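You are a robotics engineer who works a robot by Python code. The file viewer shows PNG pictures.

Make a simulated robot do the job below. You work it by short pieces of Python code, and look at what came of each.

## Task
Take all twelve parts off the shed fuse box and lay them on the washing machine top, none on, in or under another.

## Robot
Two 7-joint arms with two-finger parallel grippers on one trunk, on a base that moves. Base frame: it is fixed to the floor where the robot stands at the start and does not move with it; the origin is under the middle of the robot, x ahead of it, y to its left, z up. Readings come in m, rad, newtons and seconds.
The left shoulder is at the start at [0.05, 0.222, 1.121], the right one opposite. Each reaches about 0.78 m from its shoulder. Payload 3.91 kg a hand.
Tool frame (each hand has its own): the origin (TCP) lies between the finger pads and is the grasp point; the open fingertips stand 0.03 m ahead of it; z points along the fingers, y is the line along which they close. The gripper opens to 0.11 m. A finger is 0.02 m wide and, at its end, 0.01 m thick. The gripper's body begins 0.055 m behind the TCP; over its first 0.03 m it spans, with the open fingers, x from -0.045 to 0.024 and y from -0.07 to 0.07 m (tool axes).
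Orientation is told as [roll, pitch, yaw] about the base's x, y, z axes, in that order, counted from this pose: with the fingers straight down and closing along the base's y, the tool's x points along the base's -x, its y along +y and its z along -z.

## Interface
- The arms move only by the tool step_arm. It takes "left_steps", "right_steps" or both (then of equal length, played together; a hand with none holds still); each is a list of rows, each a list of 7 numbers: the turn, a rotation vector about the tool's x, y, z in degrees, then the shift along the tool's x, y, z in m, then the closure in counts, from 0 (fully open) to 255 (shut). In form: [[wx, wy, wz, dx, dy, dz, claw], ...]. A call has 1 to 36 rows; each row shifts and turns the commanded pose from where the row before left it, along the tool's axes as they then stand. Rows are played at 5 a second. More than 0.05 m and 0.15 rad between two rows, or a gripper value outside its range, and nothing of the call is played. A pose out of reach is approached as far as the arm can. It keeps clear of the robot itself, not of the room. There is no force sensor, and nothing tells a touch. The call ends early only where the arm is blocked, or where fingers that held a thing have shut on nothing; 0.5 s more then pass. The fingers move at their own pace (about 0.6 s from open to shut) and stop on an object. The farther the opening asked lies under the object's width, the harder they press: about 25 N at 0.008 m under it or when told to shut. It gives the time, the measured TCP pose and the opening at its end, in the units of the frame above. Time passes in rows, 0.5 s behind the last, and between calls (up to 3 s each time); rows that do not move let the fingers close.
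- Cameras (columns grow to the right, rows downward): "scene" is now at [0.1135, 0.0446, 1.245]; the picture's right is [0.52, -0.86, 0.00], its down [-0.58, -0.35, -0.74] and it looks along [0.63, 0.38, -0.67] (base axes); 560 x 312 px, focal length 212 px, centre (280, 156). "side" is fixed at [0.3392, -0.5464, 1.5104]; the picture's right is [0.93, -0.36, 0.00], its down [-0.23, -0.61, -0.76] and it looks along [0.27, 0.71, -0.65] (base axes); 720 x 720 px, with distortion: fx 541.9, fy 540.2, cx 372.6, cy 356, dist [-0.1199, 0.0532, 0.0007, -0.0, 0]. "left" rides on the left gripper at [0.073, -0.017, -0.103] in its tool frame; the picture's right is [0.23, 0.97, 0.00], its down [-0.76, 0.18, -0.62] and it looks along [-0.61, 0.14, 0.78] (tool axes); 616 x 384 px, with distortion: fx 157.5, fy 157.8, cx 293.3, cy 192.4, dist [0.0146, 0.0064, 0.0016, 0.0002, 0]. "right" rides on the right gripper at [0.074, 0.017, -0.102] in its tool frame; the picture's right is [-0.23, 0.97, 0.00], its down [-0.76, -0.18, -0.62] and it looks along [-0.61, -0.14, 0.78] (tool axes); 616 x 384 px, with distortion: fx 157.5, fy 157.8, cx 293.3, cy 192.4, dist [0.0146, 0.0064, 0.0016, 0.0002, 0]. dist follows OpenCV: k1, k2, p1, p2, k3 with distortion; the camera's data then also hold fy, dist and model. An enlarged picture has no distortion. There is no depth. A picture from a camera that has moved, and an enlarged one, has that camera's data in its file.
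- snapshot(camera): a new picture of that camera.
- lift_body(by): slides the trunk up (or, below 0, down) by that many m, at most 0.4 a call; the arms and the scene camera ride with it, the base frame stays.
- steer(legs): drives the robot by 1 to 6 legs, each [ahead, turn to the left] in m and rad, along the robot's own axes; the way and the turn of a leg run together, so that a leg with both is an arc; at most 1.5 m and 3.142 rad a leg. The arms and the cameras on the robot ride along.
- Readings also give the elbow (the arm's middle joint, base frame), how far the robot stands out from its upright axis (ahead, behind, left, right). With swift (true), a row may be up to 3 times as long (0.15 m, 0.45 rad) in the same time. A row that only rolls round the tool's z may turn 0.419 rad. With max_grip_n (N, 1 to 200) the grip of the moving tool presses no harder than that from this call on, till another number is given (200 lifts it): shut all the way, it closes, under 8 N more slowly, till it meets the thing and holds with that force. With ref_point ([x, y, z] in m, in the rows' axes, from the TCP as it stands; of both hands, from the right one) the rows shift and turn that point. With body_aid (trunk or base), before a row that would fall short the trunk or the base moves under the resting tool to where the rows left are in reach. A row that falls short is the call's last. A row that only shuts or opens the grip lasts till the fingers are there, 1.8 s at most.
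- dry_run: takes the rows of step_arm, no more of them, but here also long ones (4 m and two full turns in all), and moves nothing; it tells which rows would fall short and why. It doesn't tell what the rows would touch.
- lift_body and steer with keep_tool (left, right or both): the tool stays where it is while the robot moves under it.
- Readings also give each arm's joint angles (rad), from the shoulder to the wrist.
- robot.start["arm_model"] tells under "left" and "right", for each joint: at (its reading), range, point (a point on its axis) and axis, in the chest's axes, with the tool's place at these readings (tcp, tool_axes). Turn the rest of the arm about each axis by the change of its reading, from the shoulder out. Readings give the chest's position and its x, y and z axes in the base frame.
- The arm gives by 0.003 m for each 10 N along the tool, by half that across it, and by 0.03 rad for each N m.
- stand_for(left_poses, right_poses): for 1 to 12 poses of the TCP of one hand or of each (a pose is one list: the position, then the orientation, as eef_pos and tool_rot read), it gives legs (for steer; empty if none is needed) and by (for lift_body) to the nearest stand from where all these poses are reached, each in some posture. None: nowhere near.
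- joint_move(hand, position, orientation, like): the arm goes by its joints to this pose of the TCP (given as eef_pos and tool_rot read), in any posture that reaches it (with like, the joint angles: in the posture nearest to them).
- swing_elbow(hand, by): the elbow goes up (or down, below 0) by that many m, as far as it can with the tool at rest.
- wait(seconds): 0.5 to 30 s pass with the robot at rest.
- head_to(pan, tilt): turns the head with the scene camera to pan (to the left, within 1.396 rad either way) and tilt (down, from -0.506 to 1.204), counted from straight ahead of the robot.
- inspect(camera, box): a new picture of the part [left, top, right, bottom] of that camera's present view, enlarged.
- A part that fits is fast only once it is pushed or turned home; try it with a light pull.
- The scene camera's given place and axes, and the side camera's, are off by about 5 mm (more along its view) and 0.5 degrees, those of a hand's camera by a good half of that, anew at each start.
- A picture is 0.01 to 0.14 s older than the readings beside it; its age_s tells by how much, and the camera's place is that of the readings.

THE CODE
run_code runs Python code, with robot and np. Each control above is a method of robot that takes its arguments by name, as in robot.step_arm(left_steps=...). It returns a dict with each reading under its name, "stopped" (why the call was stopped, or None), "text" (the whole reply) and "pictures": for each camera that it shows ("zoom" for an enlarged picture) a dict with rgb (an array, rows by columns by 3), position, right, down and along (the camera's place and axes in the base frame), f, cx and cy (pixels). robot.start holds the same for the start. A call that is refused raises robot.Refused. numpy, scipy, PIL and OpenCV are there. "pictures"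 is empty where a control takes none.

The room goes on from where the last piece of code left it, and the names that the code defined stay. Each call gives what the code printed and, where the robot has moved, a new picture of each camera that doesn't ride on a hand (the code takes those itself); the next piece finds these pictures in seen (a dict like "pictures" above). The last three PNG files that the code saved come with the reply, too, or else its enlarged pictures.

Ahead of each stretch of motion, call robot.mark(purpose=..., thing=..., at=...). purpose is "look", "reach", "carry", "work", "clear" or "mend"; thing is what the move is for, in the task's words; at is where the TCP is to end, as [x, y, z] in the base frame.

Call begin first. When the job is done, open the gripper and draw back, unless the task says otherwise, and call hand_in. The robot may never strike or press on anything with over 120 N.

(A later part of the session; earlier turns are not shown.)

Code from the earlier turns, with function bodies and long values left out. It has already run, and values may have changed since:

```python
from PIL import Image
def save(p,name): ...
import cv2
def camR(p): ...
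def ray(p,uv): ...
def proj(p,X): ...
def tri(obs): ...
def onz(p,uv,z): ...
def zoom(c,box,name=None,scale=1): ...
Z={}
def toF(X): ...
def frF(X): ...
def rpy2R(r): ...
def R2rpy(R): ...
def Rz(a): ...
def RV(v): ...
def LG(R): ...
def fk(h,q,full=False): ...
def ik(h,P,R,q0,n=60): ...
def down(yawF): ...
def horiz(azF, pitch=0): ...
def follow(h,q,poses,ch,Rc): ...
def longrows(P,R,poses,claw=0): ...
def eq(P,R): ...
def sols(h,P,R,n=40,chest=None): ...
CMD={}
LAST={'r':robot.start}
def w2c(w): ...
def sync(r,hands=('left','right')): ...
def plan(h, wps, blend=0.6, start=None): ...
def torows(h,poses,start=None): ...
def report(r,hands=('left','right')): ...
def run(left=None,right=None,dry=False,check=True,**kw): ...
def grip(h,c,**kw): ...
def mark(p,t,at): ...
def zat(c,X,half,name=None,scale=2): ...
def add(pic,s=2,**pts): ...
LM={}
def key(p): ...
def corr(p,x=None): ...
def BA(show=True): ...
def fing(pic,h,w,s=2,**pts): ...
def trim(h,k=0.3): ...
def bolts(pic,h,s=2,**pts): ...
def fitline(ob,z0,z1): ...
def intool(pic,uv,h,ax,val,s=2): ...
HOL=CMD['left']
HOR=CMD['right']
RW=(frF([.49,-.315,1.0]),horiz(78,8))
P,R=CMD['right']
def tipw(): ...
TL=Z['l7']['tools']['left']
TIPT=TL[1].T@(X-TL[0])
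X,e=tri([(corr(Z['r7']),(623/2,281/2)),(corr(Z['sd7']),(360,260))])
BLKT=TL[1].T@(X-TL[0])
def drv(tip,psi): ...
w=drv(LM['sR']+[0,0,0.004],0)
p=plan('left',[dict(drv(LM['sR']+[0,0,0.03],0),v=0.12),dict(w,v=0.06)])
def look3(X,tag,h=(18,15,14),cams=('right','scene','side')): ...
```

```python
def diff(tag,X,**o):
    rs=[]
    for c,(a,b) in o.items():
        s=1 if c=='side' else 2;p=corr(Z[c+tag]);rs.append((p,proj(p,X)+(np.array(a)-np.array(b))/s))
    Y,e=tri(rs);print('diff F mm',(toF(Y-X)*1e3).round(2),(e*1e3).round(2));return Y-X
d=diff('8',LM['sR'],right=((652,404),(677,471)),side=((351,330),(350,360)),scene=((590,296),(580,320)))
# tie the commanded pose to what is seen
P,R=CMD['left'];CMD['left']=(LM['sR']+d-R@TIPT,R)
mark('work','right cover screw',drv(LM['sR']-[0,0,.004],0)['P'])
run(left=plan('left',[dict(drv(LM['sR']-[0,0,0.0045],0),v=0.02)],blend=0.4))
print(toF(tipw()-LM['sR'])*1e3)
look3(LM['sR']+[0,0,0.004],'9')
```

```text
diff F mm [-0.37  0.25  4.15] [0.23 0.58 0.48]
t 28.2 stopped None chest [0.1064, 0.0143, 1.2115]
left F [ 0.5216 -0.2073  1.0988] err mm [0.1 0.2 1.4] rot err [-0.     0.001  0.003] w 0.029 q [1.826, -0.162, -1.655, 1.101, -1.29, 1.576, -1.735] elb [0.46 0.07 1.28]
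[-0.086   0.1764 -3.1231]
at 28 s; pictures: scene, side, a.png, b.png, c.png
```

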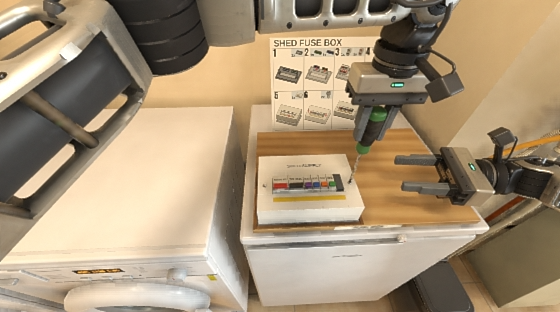

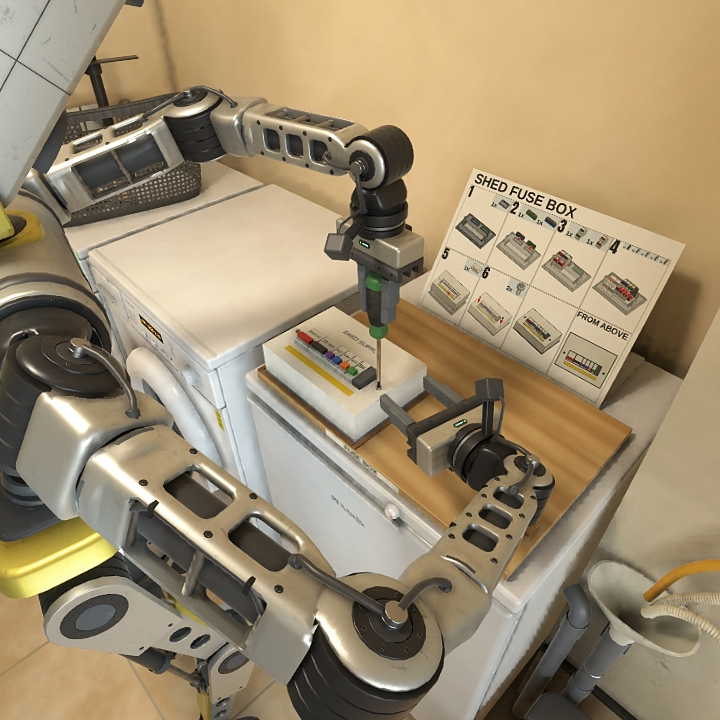

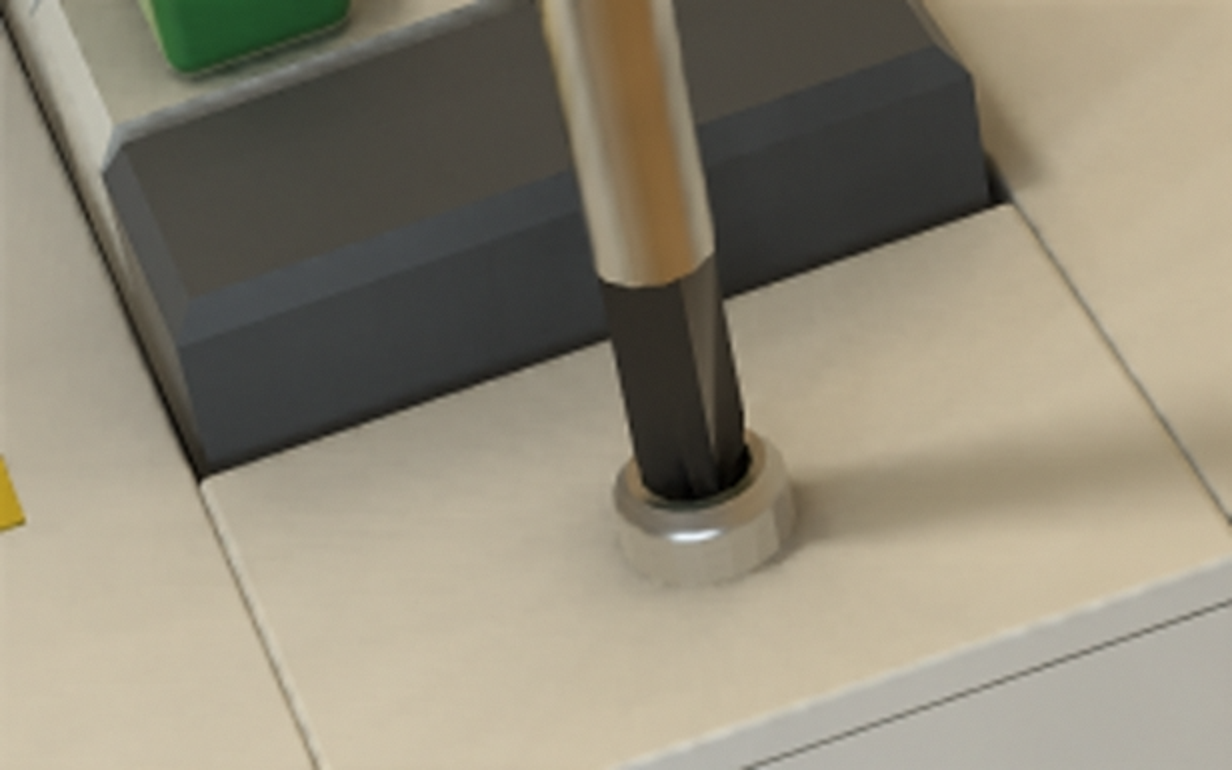

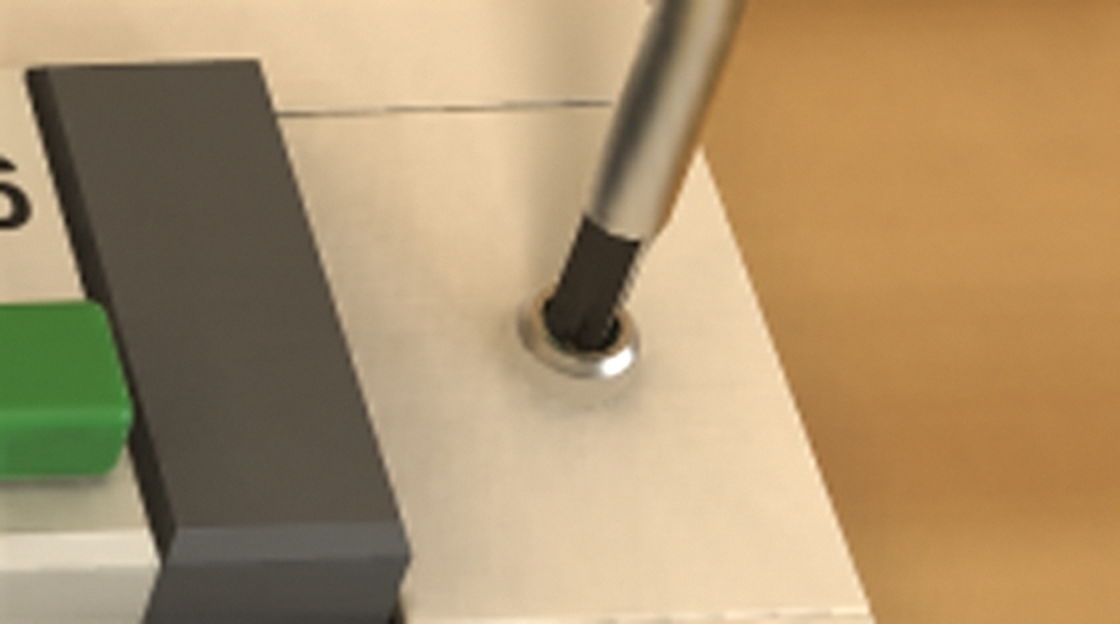

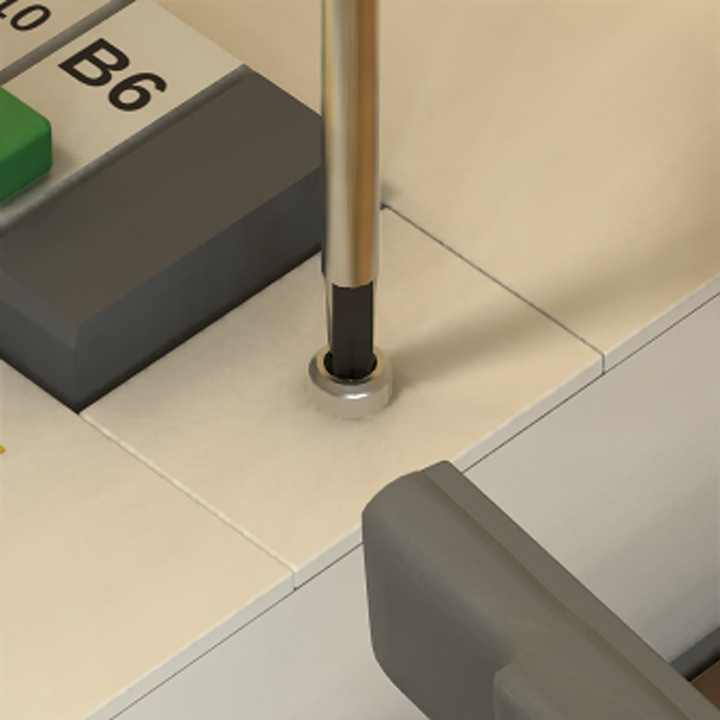

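```python
def ease(n):
    w=np.ones(n);w[0]=w[-1]=0.45;return np.cumsum(w)/w.sum()
def turn(S,z0,z1,a0,a1,step=22,z_first=None):
    n=int(np.ceil(abs(a1-a0)/step+1.1));out=[]
    for s in ease(n):
        w=drv(S+np.array([0,0,z0+(z1-z0)*s]),a0+(a1-a0)*s);out.append((w['P'],w['R'],255.))
    return out
p=turn(LM['sR'],-0.006,-0.0054,0,255,step=20)
try: run(left=p)
except robot.Refused as e: print('refused',e)
print(toF(tipw()-LM['sR'])*1e3)
look3(LM['sR']+[0,0,0.004],'10')
```

```text
t 31.6 stopped None chest [0.1064, 0.014, 1.2123]
left F [ 0.525  -0.2071  1.0985] err mm [ 1.1 -0.5  2. ] rot err [-0.002  0.003  0.007] w 0.029 q [2.124, -0.258, -2.126, 1.096, -0.74, 1.297, 2.541] elb [0.42 0.06 1.35]
[ 0.602  -0.8906 -3.415 ]
at 32 s; pictures: scene, side, a.png, b.png, c.png
```

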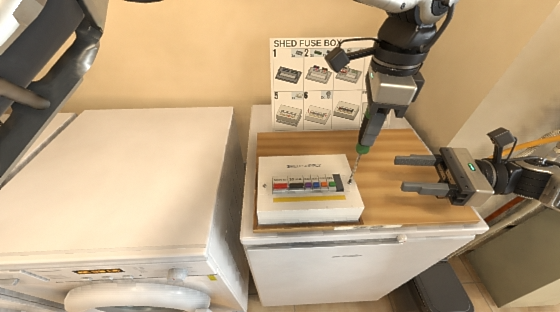

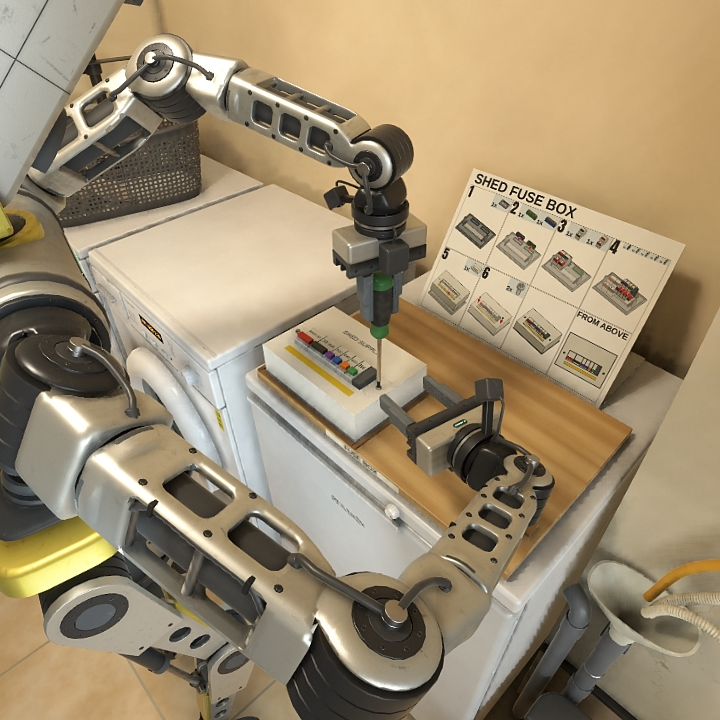

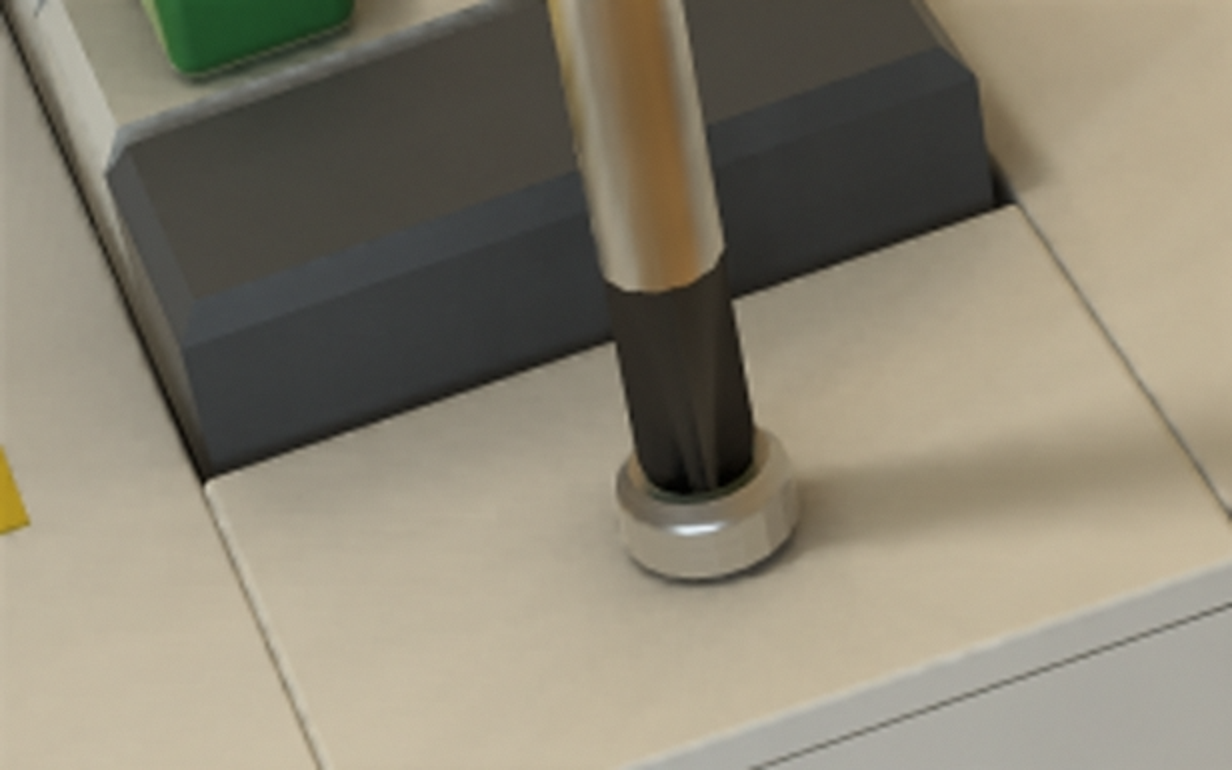

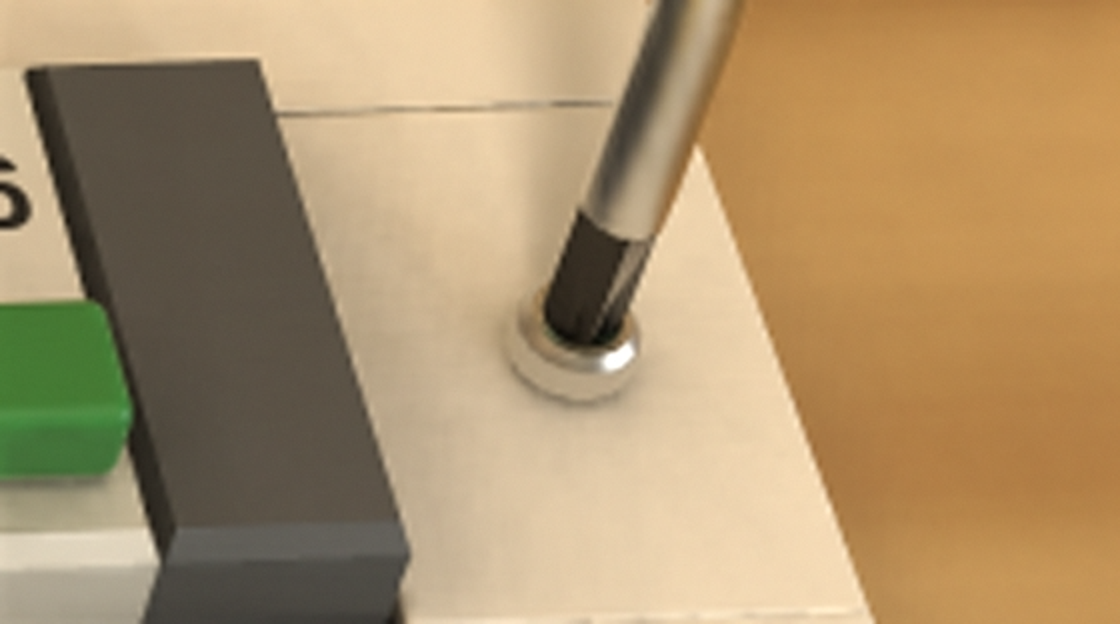

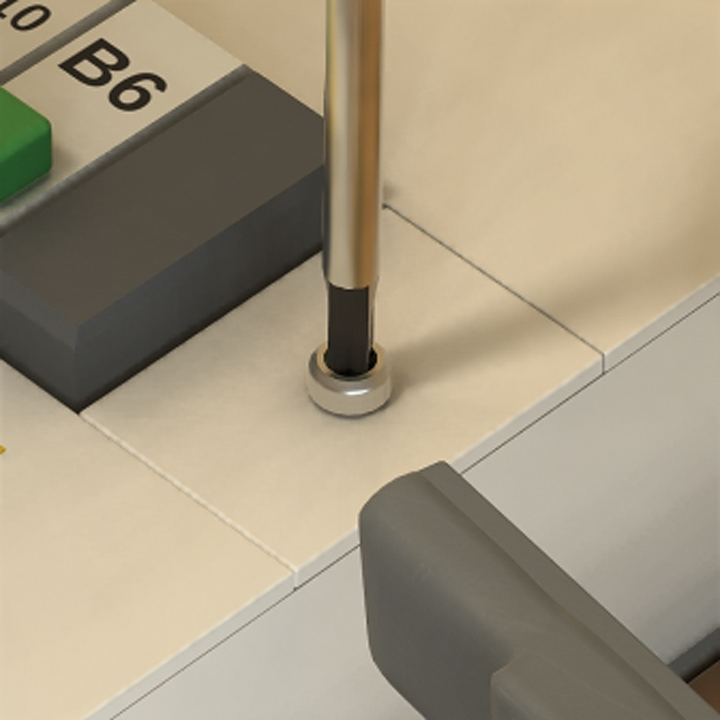

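```python
def line(S,zs,a): 
    return [(lambda w:(w['P'],w['R'],255.))(drv(S+np.array([0,0,z]),a)) for z in zs]
S=LM['sR'].copy();hgt=0.00057
p=line(S,[-0.002,hgt+0.0015],255)+turn(S,hgt+0.002,hgt+0.002,255,-15,step=23.5)
run(left=p)
print(toF(tipw()-LM['sR'])*1e3)
look3(LM['sR']+[0,0,0.004],'11')
```

```text
t 35.6 stopped None chest [0.1071, 0.014, 1.2112]
left F [ 0.5212 -0.2068  1.1034] err mm [-0.5  0.3 -1.1] rot err [-0.004  0.003  0.   ] w 0.029 q [1.813, -0.159, -1.621, 1.1, -1.312, 1.599, -1.993] elb [0.46 0.08 1.28]
[-1.083  -0.4366  1.4802]
at 36 s; pictures: scene, side, a.png, b.png, c.png
```

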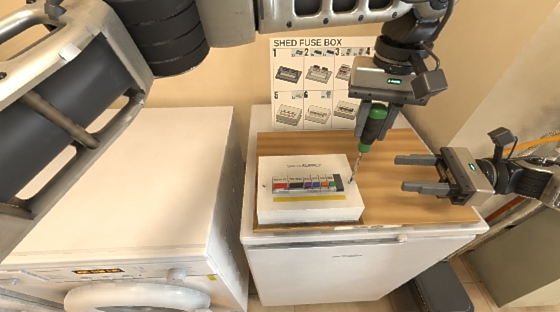

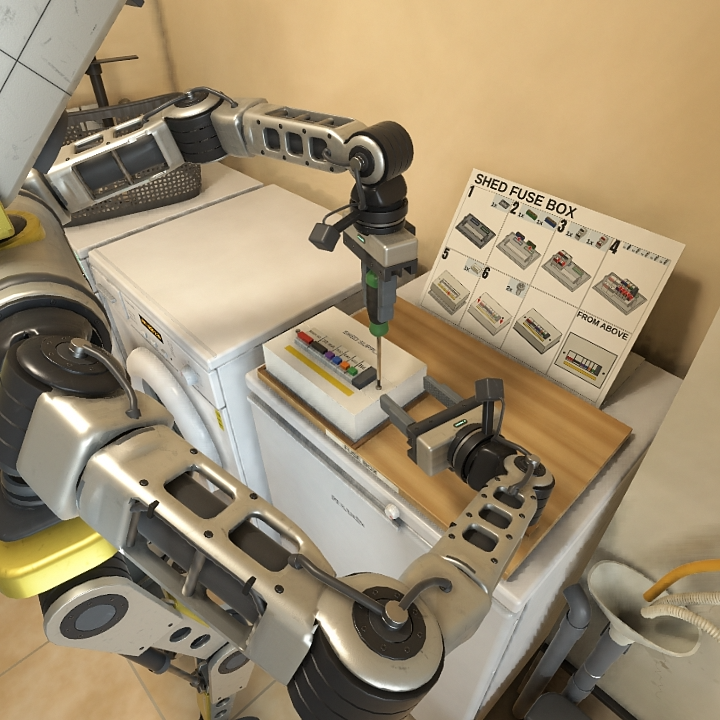

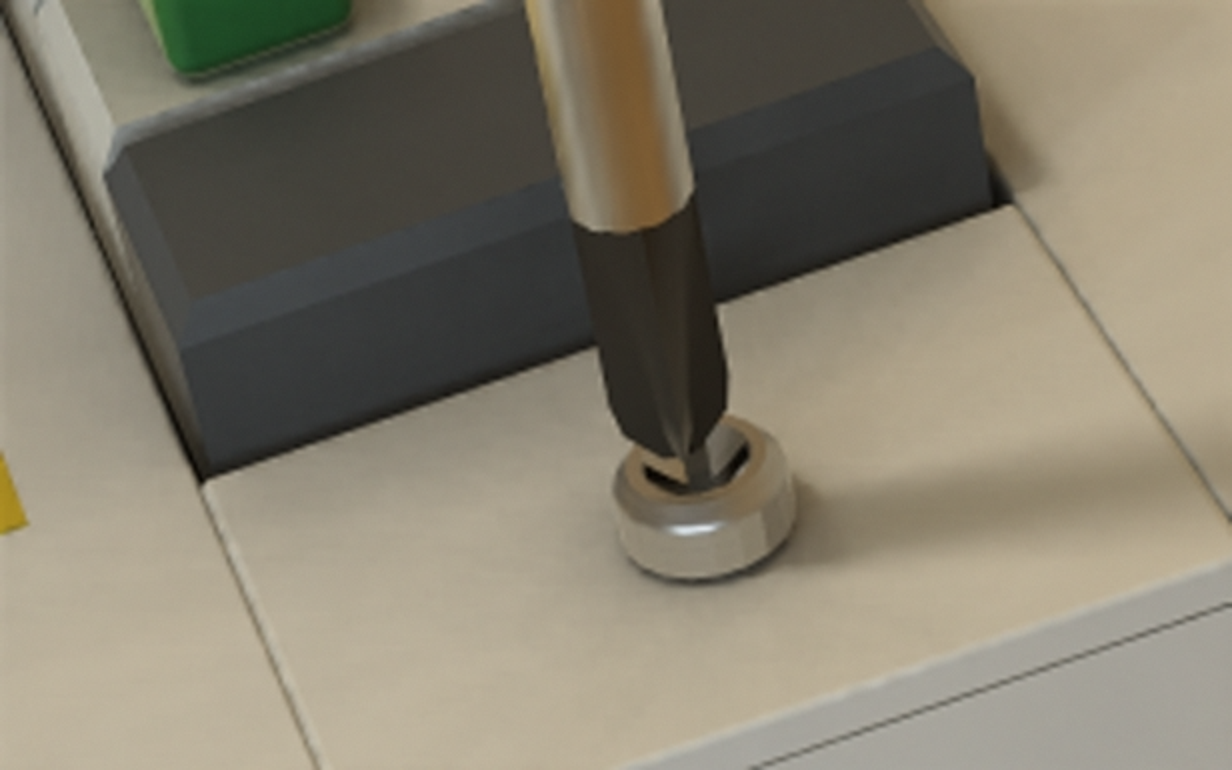

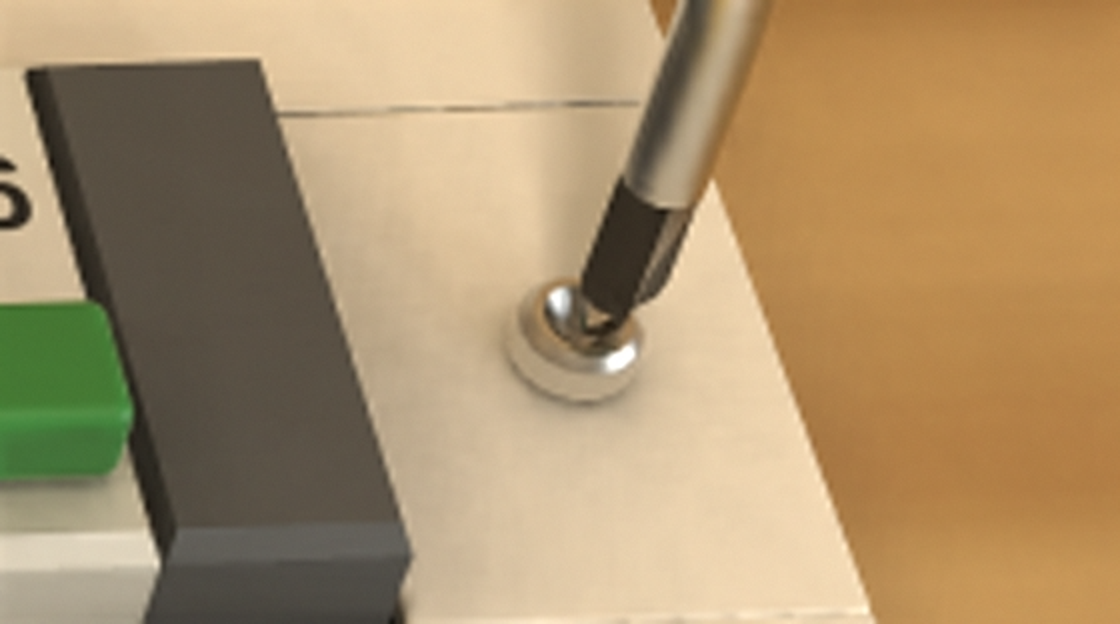

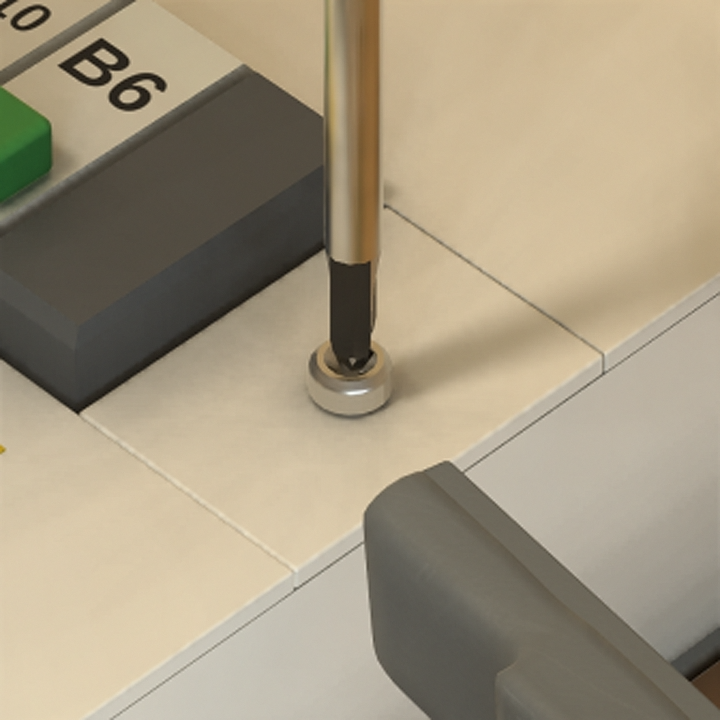

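```python
d=diff('11',LM['sR'],right=((680,450),(697,457)),side=((353,354),(350,356)),scene=((609,320),(581,316)))
P,R=CMD['left'];CMD['left']=(P+0.6*(S+[0,0,hgt]+d-R@TIPT-P),R)
def sub(img,t):
    m=cv2.matchTemplate(img,t,cv2.TM_CCOEFF_NORMED);_,mx,_,(x,y)=cv2.minMaxLoc(m)
    f=lambda a,b,c:0.5*(a-c)/(a-2*b+c)
    try: return np.array([x+f(*m[y,x-1:x+2]),y+f(*m[y-1:y+2,x])]),mx
    except Exception: return np.array([x,y],float),mx
REF=dict(p=Z['right10'],A=(70,150,170,265),B=(320,250,380,285),h=0.00057,S=S.copy())
FILM=[]
def height():
    z=zat('right',REF['S']+[0,0,0.004],18);FILM.append(z['rgb']);im=REF['p']['rgb'];d=[]
    for x0,y0,x1,y1 in (REF['A'],REF['B']):
        q,mx=sub(z['rgb'],np.ascontiguousarray(im[y0:y1,x0:x1]));d.append(q-[x0,y0])
    p=corr(REF['p']);g=(proj(p,REF['S']+[0,0,0.005])-proj(p,REF['S']))/0.005
    dd=d[1]-d[0];h=REF['h']+dd@g/(g@g);print('screw height mm %.2f  side px %.1f match %.2f'%(h*1e3,(dd[0]*g[1]-dd[1]*g[0])/np.linalg.norm(g),mx));return h
def film(name='a.png'):
    Image.fromarray(np.hstack([f[:,180:480] for f in FILM[-5:]])).save(name);FILM.clear()
def stroke(back=True,a0=-15,a1=255,press=0.005):
    global hgt
    p=[]
    if back: p=line(S,[hgt-0.0015,hgt+0.002],a1)+turn(S,hgt+0.0025,hgt+0.002,a1,a0,step=23.5)
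    p+=line(S,[hgt-0.002,hgt-press],a0)+turn(S,hgt-press,hgt-press+0.0006,a0,a1,step=23.5)
    run(left=p);print('tip',(toF(tipw()-S)*1e3).round(1));h=height();rise=h-hgt;hgt=h;return rise
if stroke(back=False)>0.0004: stroke()
film()
```

```text
diff F mm [-1.12 -1.31  1.66] [0.17 0.29 0.44]
t 39.1 stopped None chest [0.1062, 0.015, 1.2114]
left F [ 0.5244 -0.206   1.099 ] err mm [0.4 0.7 0.9] rot err [-0.005  0.001  0.007] w 0.029 q [2.11, -0.246, -2.098, 1.1, -0.775, 1.309, 2.557] elb [0.42 0.06 1.35]
tip [ 0.2 -0.2 -2.9]
screw height mm 1.15  side px 0.6 match 0.99
t 45.6 stopped None chest [0.1072, 0.0136, 1.209]
left F [ 0.5235 -0.2063  1.0993] err mm [-0.5  0.3  0.6] rot err [-0.004  0.003  0.003] w 0.029 q [2.101, -0.239, -2.077, 1.098, -0.798, 1.323, 2.56] elb [0.42 0.06 1.35]
tip [-1.  -0.5 -2.6]
screw height mm 1.77  side px -0.1 match 0.97
at 46 s; pictures: scene, side, a.png
```

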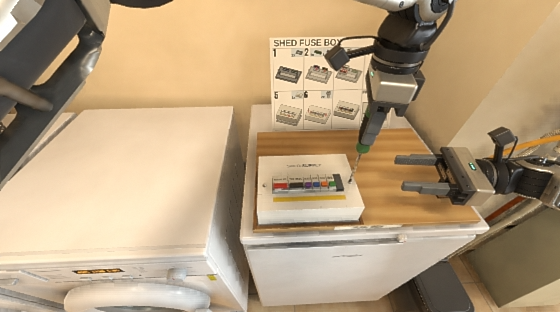

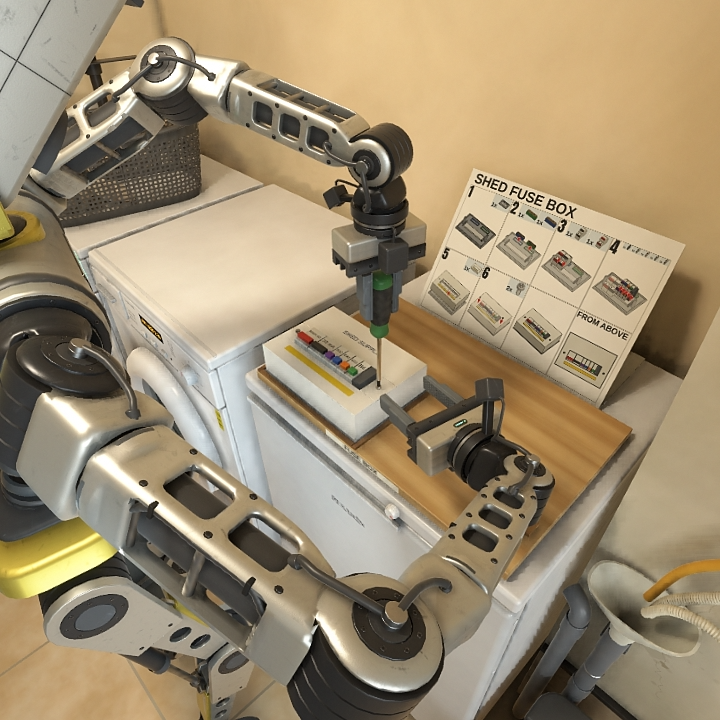

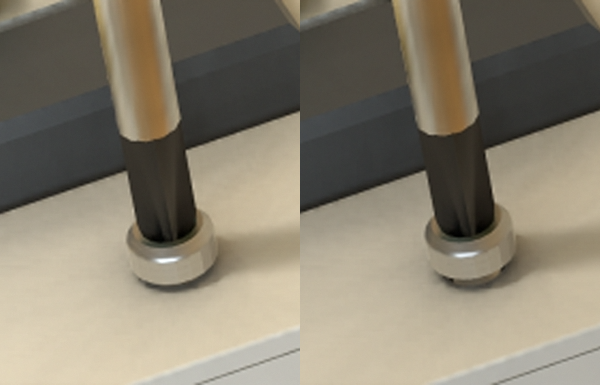

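```python
for i in range(3):
    if not 0.00045<stroke(press=0.0055)<0.0008: break
film()
```

```text
t 52.7 stopped None chest [0.1081, 0.0134, 1.2112]
left F [ 0.5249 -0.2054  1.101 ] err mm [1.  1.2 2.2] rot err [-0.005  0.006  0.006] w 0.029 q [2.084, -0.229, -2.053, 1.094, -0.824, 1.339, 2.571] elb [0.42 0.06 1.34]
tip [-0.1  0.4 -0.9]
screw height mm 2.36  side px 0.9 match 0.97
t 59.1 stopped None chest [0.1079, 0.0134, 1.2111]
left F [ 0.5243 -0.2051  1.102 ] err mm [0.4 1.5 2.6] rot err [-0.007  0.002  0.003] w 0.029 q [2.08, -0.223, -2.04, 1.1, -0.841, 1.344, 2.576] elb [0.43 0.06 1.34]
tip [0.1 0.4 0.1]
screw height mm 2.47  side px 0.5 match 0.98
at 59 s; pictures: scene, side, a.png
```

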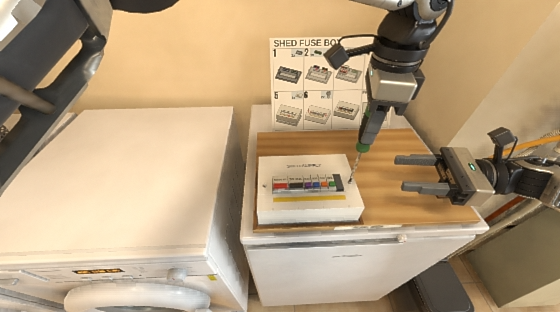

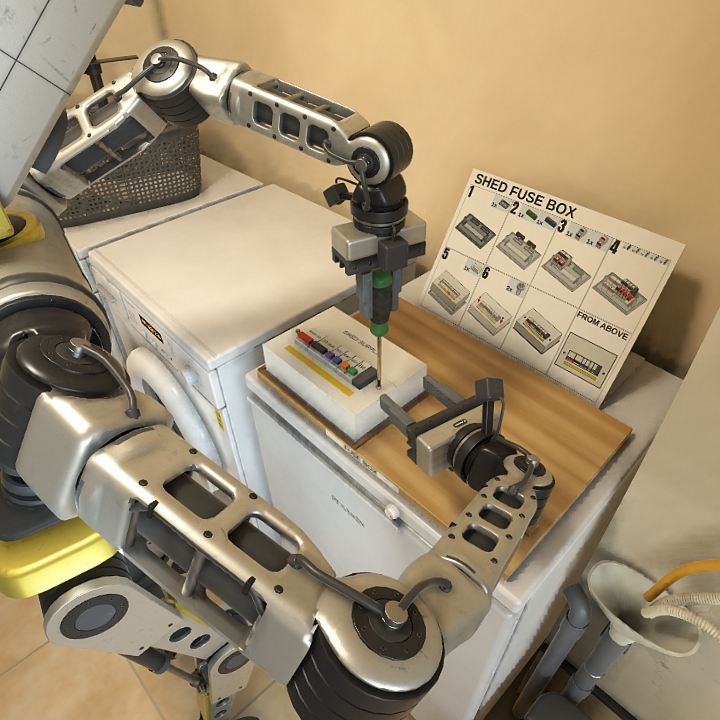

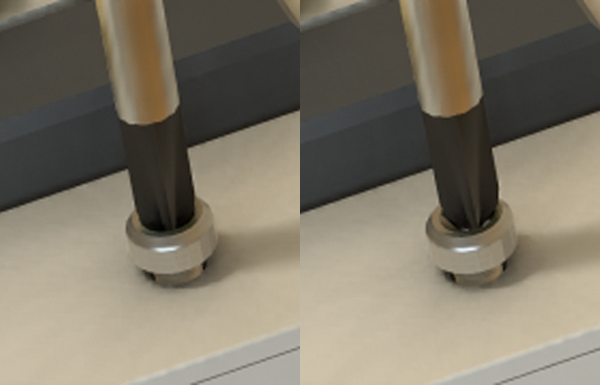

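```python
look3(LM['sR']+[0,0,0.004],'12')
```

```text
at 59 s; pictures: a.png, b.png, c.png
```

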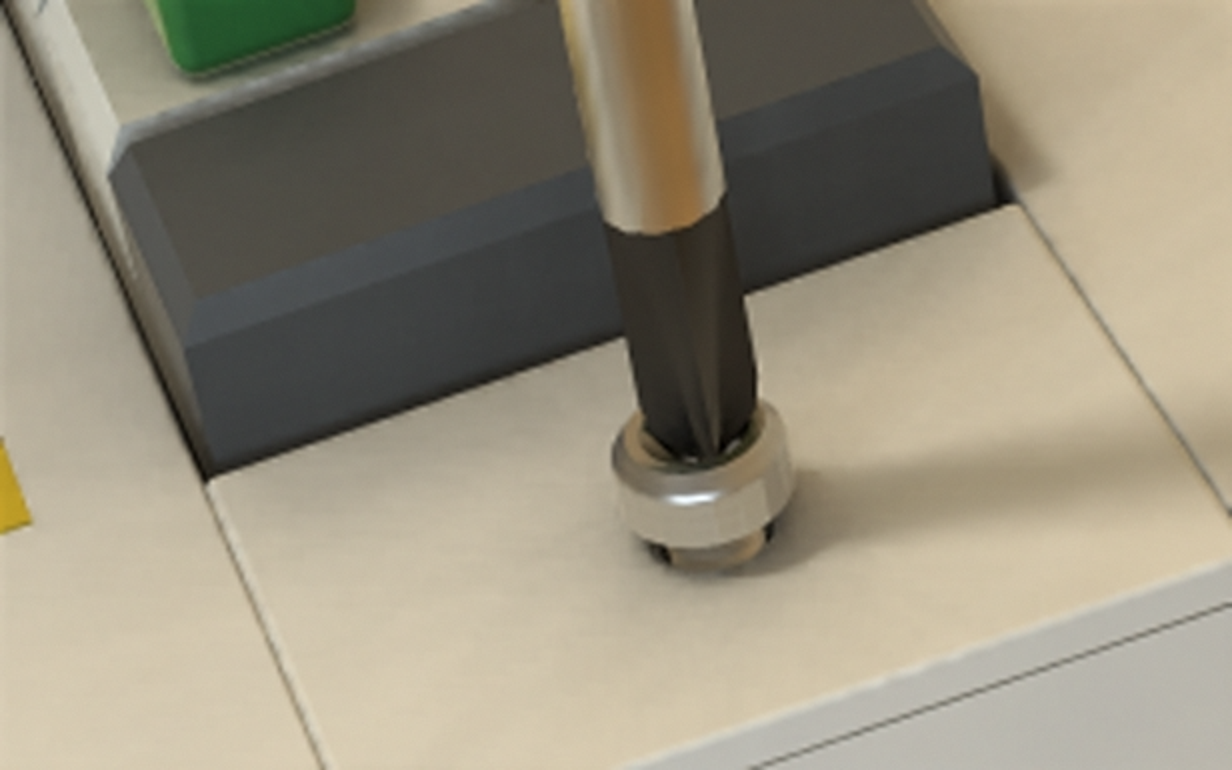

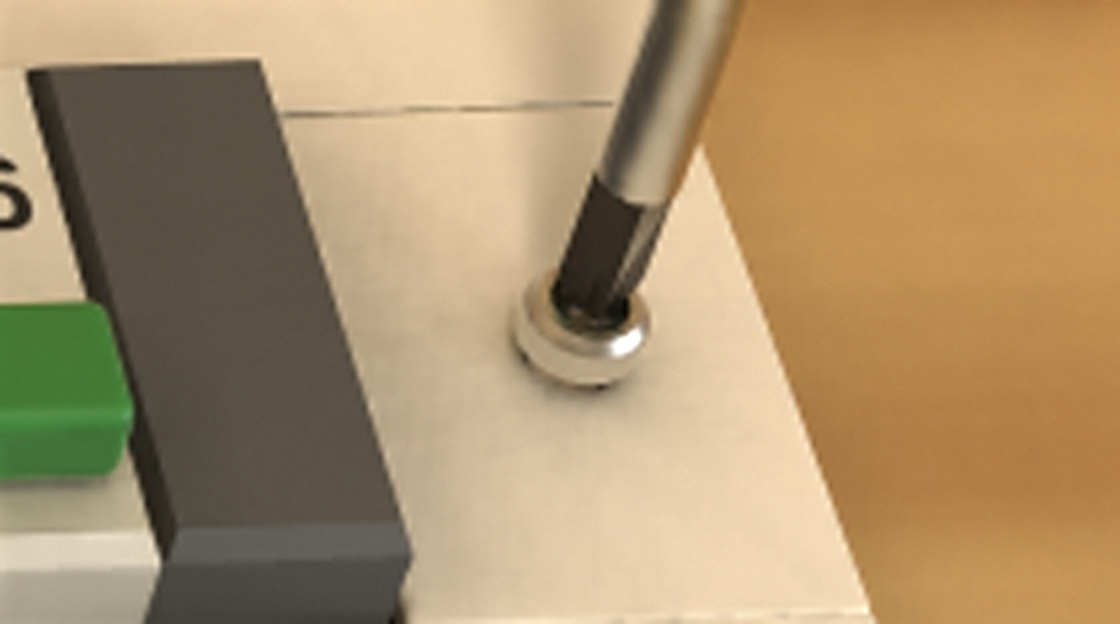

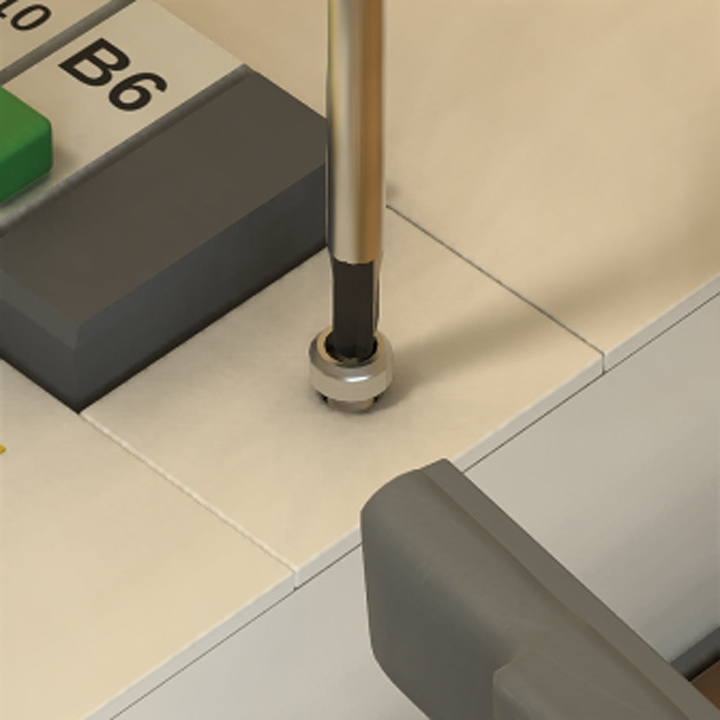

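```python
run(left=plan('left',[dict(drv(S+[0,0,0.013],255),v=0.025)],blend=0.4))
look3(LM['sR']+[0,0,0.008],'13')
```

```text
t 60.5 stopped None chest [0.1082, 0.0134, 1.2111]
left F [ 0.5249 -0.2047  1.118 ] err mm [1.  1.9 3.1] rot err [-0.003 -0.001  0.008] w 0.029 q [2.105, -0.223, -2.025, 1.082, -0.831, 1.375, 2.573] elb [0.43 0.07 1.35]
at 61 s; pictures: scene, side, a.png, b.png, c.png
```

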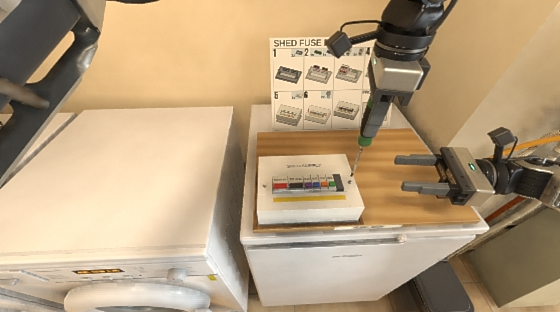

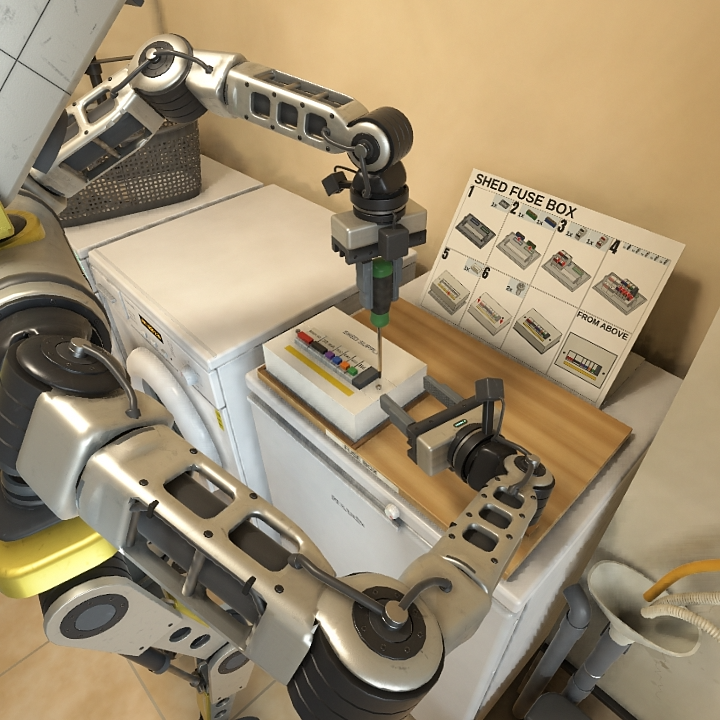

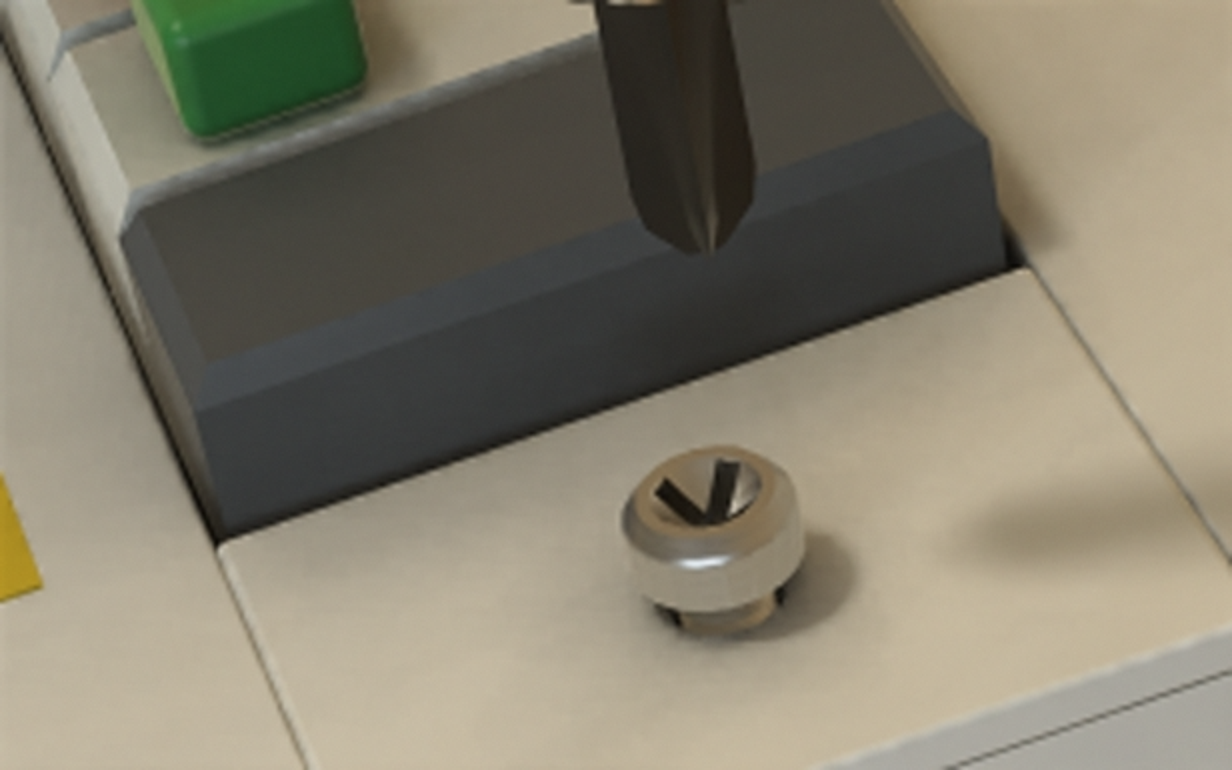

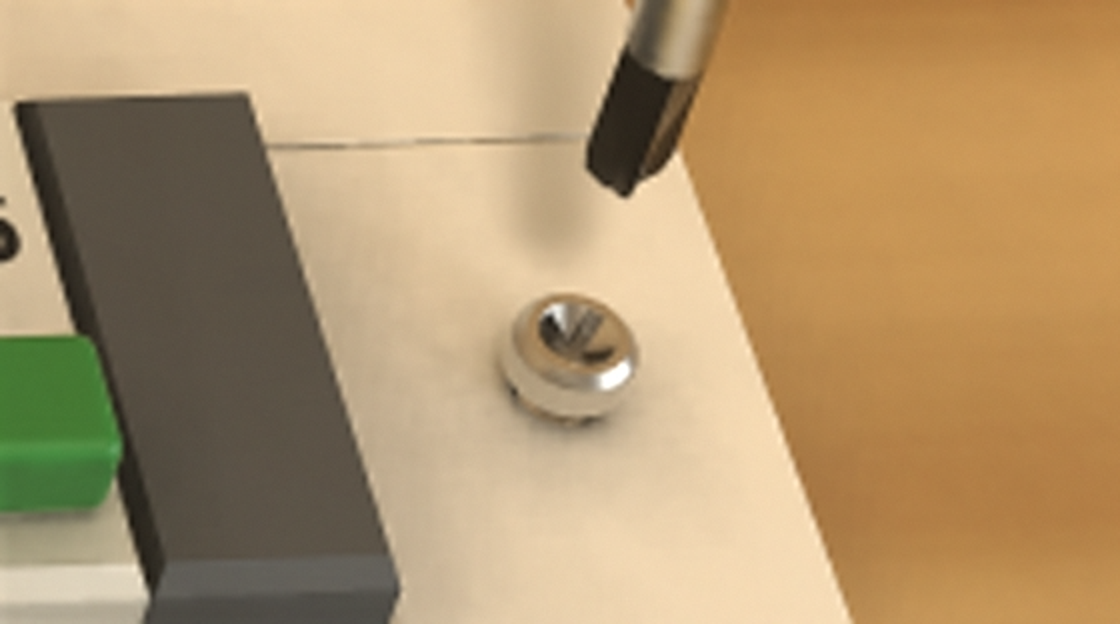

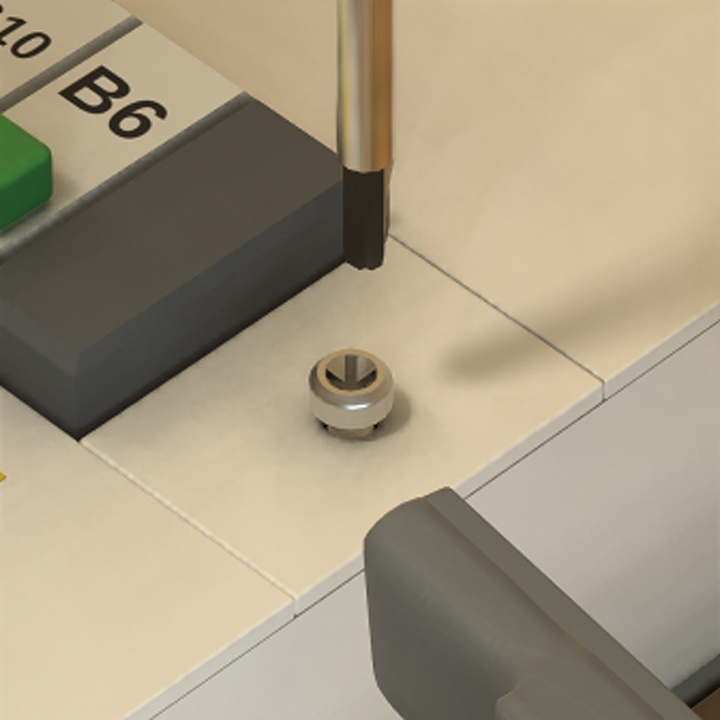

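```python
d=diff('13',S+[0,0,hgt],right=((703,247),(707,491)),side=((367,263),(351,372)),scene=((624,189),(576,334)))
print('read',toF(tipw()-S-[0,0,hgt])*1e3)
trim('left',0.9)
run(left=turn(S,0.015,hgt+0.002,255,-45,step=23.5))
print('read',toF(tipw()-S-[0,0,hgt])*1e3)
look3(LM['sR']+[0,0,0.004],'14')
```

```text
diff F mm [ 1.97 -0.41 14.7 ] [0.13 0.17 0.16]
read [ 1.2049  1.351  13.6146]
Traceback (most recent call last):
  File "code34", line 4, in <module>
    run(left=turn(S,0.015,hgt+0.002,255,-45,step=23.5))
    ~~~^^^^^^^^^^^^^^^^^^^^^^^^^^^^^^^^^^^^^^^^^^^^^^^^
  File "code12", line 50, in run
    r=robot.step_arm(**args,**kw);LAST['r']=r
Refused: row 1 steps farther than a row can; nothing moved
at 61 s; pictures: scene, side
```

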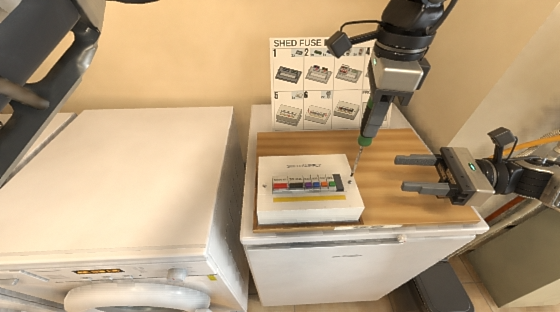

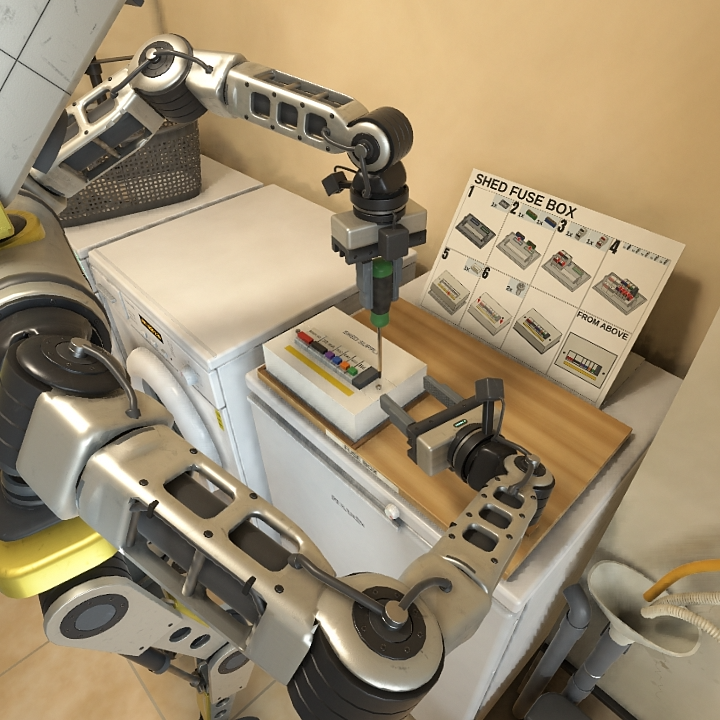

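```python
TIPT[2]=0.1714
run(left=line(S,[0.016],249)+turn(S,0.016,hgt+0.002,249,-45,step=23.5))
print('read',toF(tipw()-S-[0,0,hgt])*1e3)
look3(LM['sR']+[0,0,0.004],'14')
```

```text
t 64.6 stopped None chest [0.1081, 0.0134, 1.2108]
left F [ 0.5229 -0.2056  1.1054] err mm [ 0.6  1.  -0.3] rot err [-0.001  0.001 -0.003] w 0.029 q [1.787, -0.161, -1.571, 1.096, -1.363, 1.635, -2.517] elb [0.46 0.07 1.27]
read [0.4505 0.8572 1.7212]
at 65 s; pictures: scene, side, a.png, b.png, c.png
```

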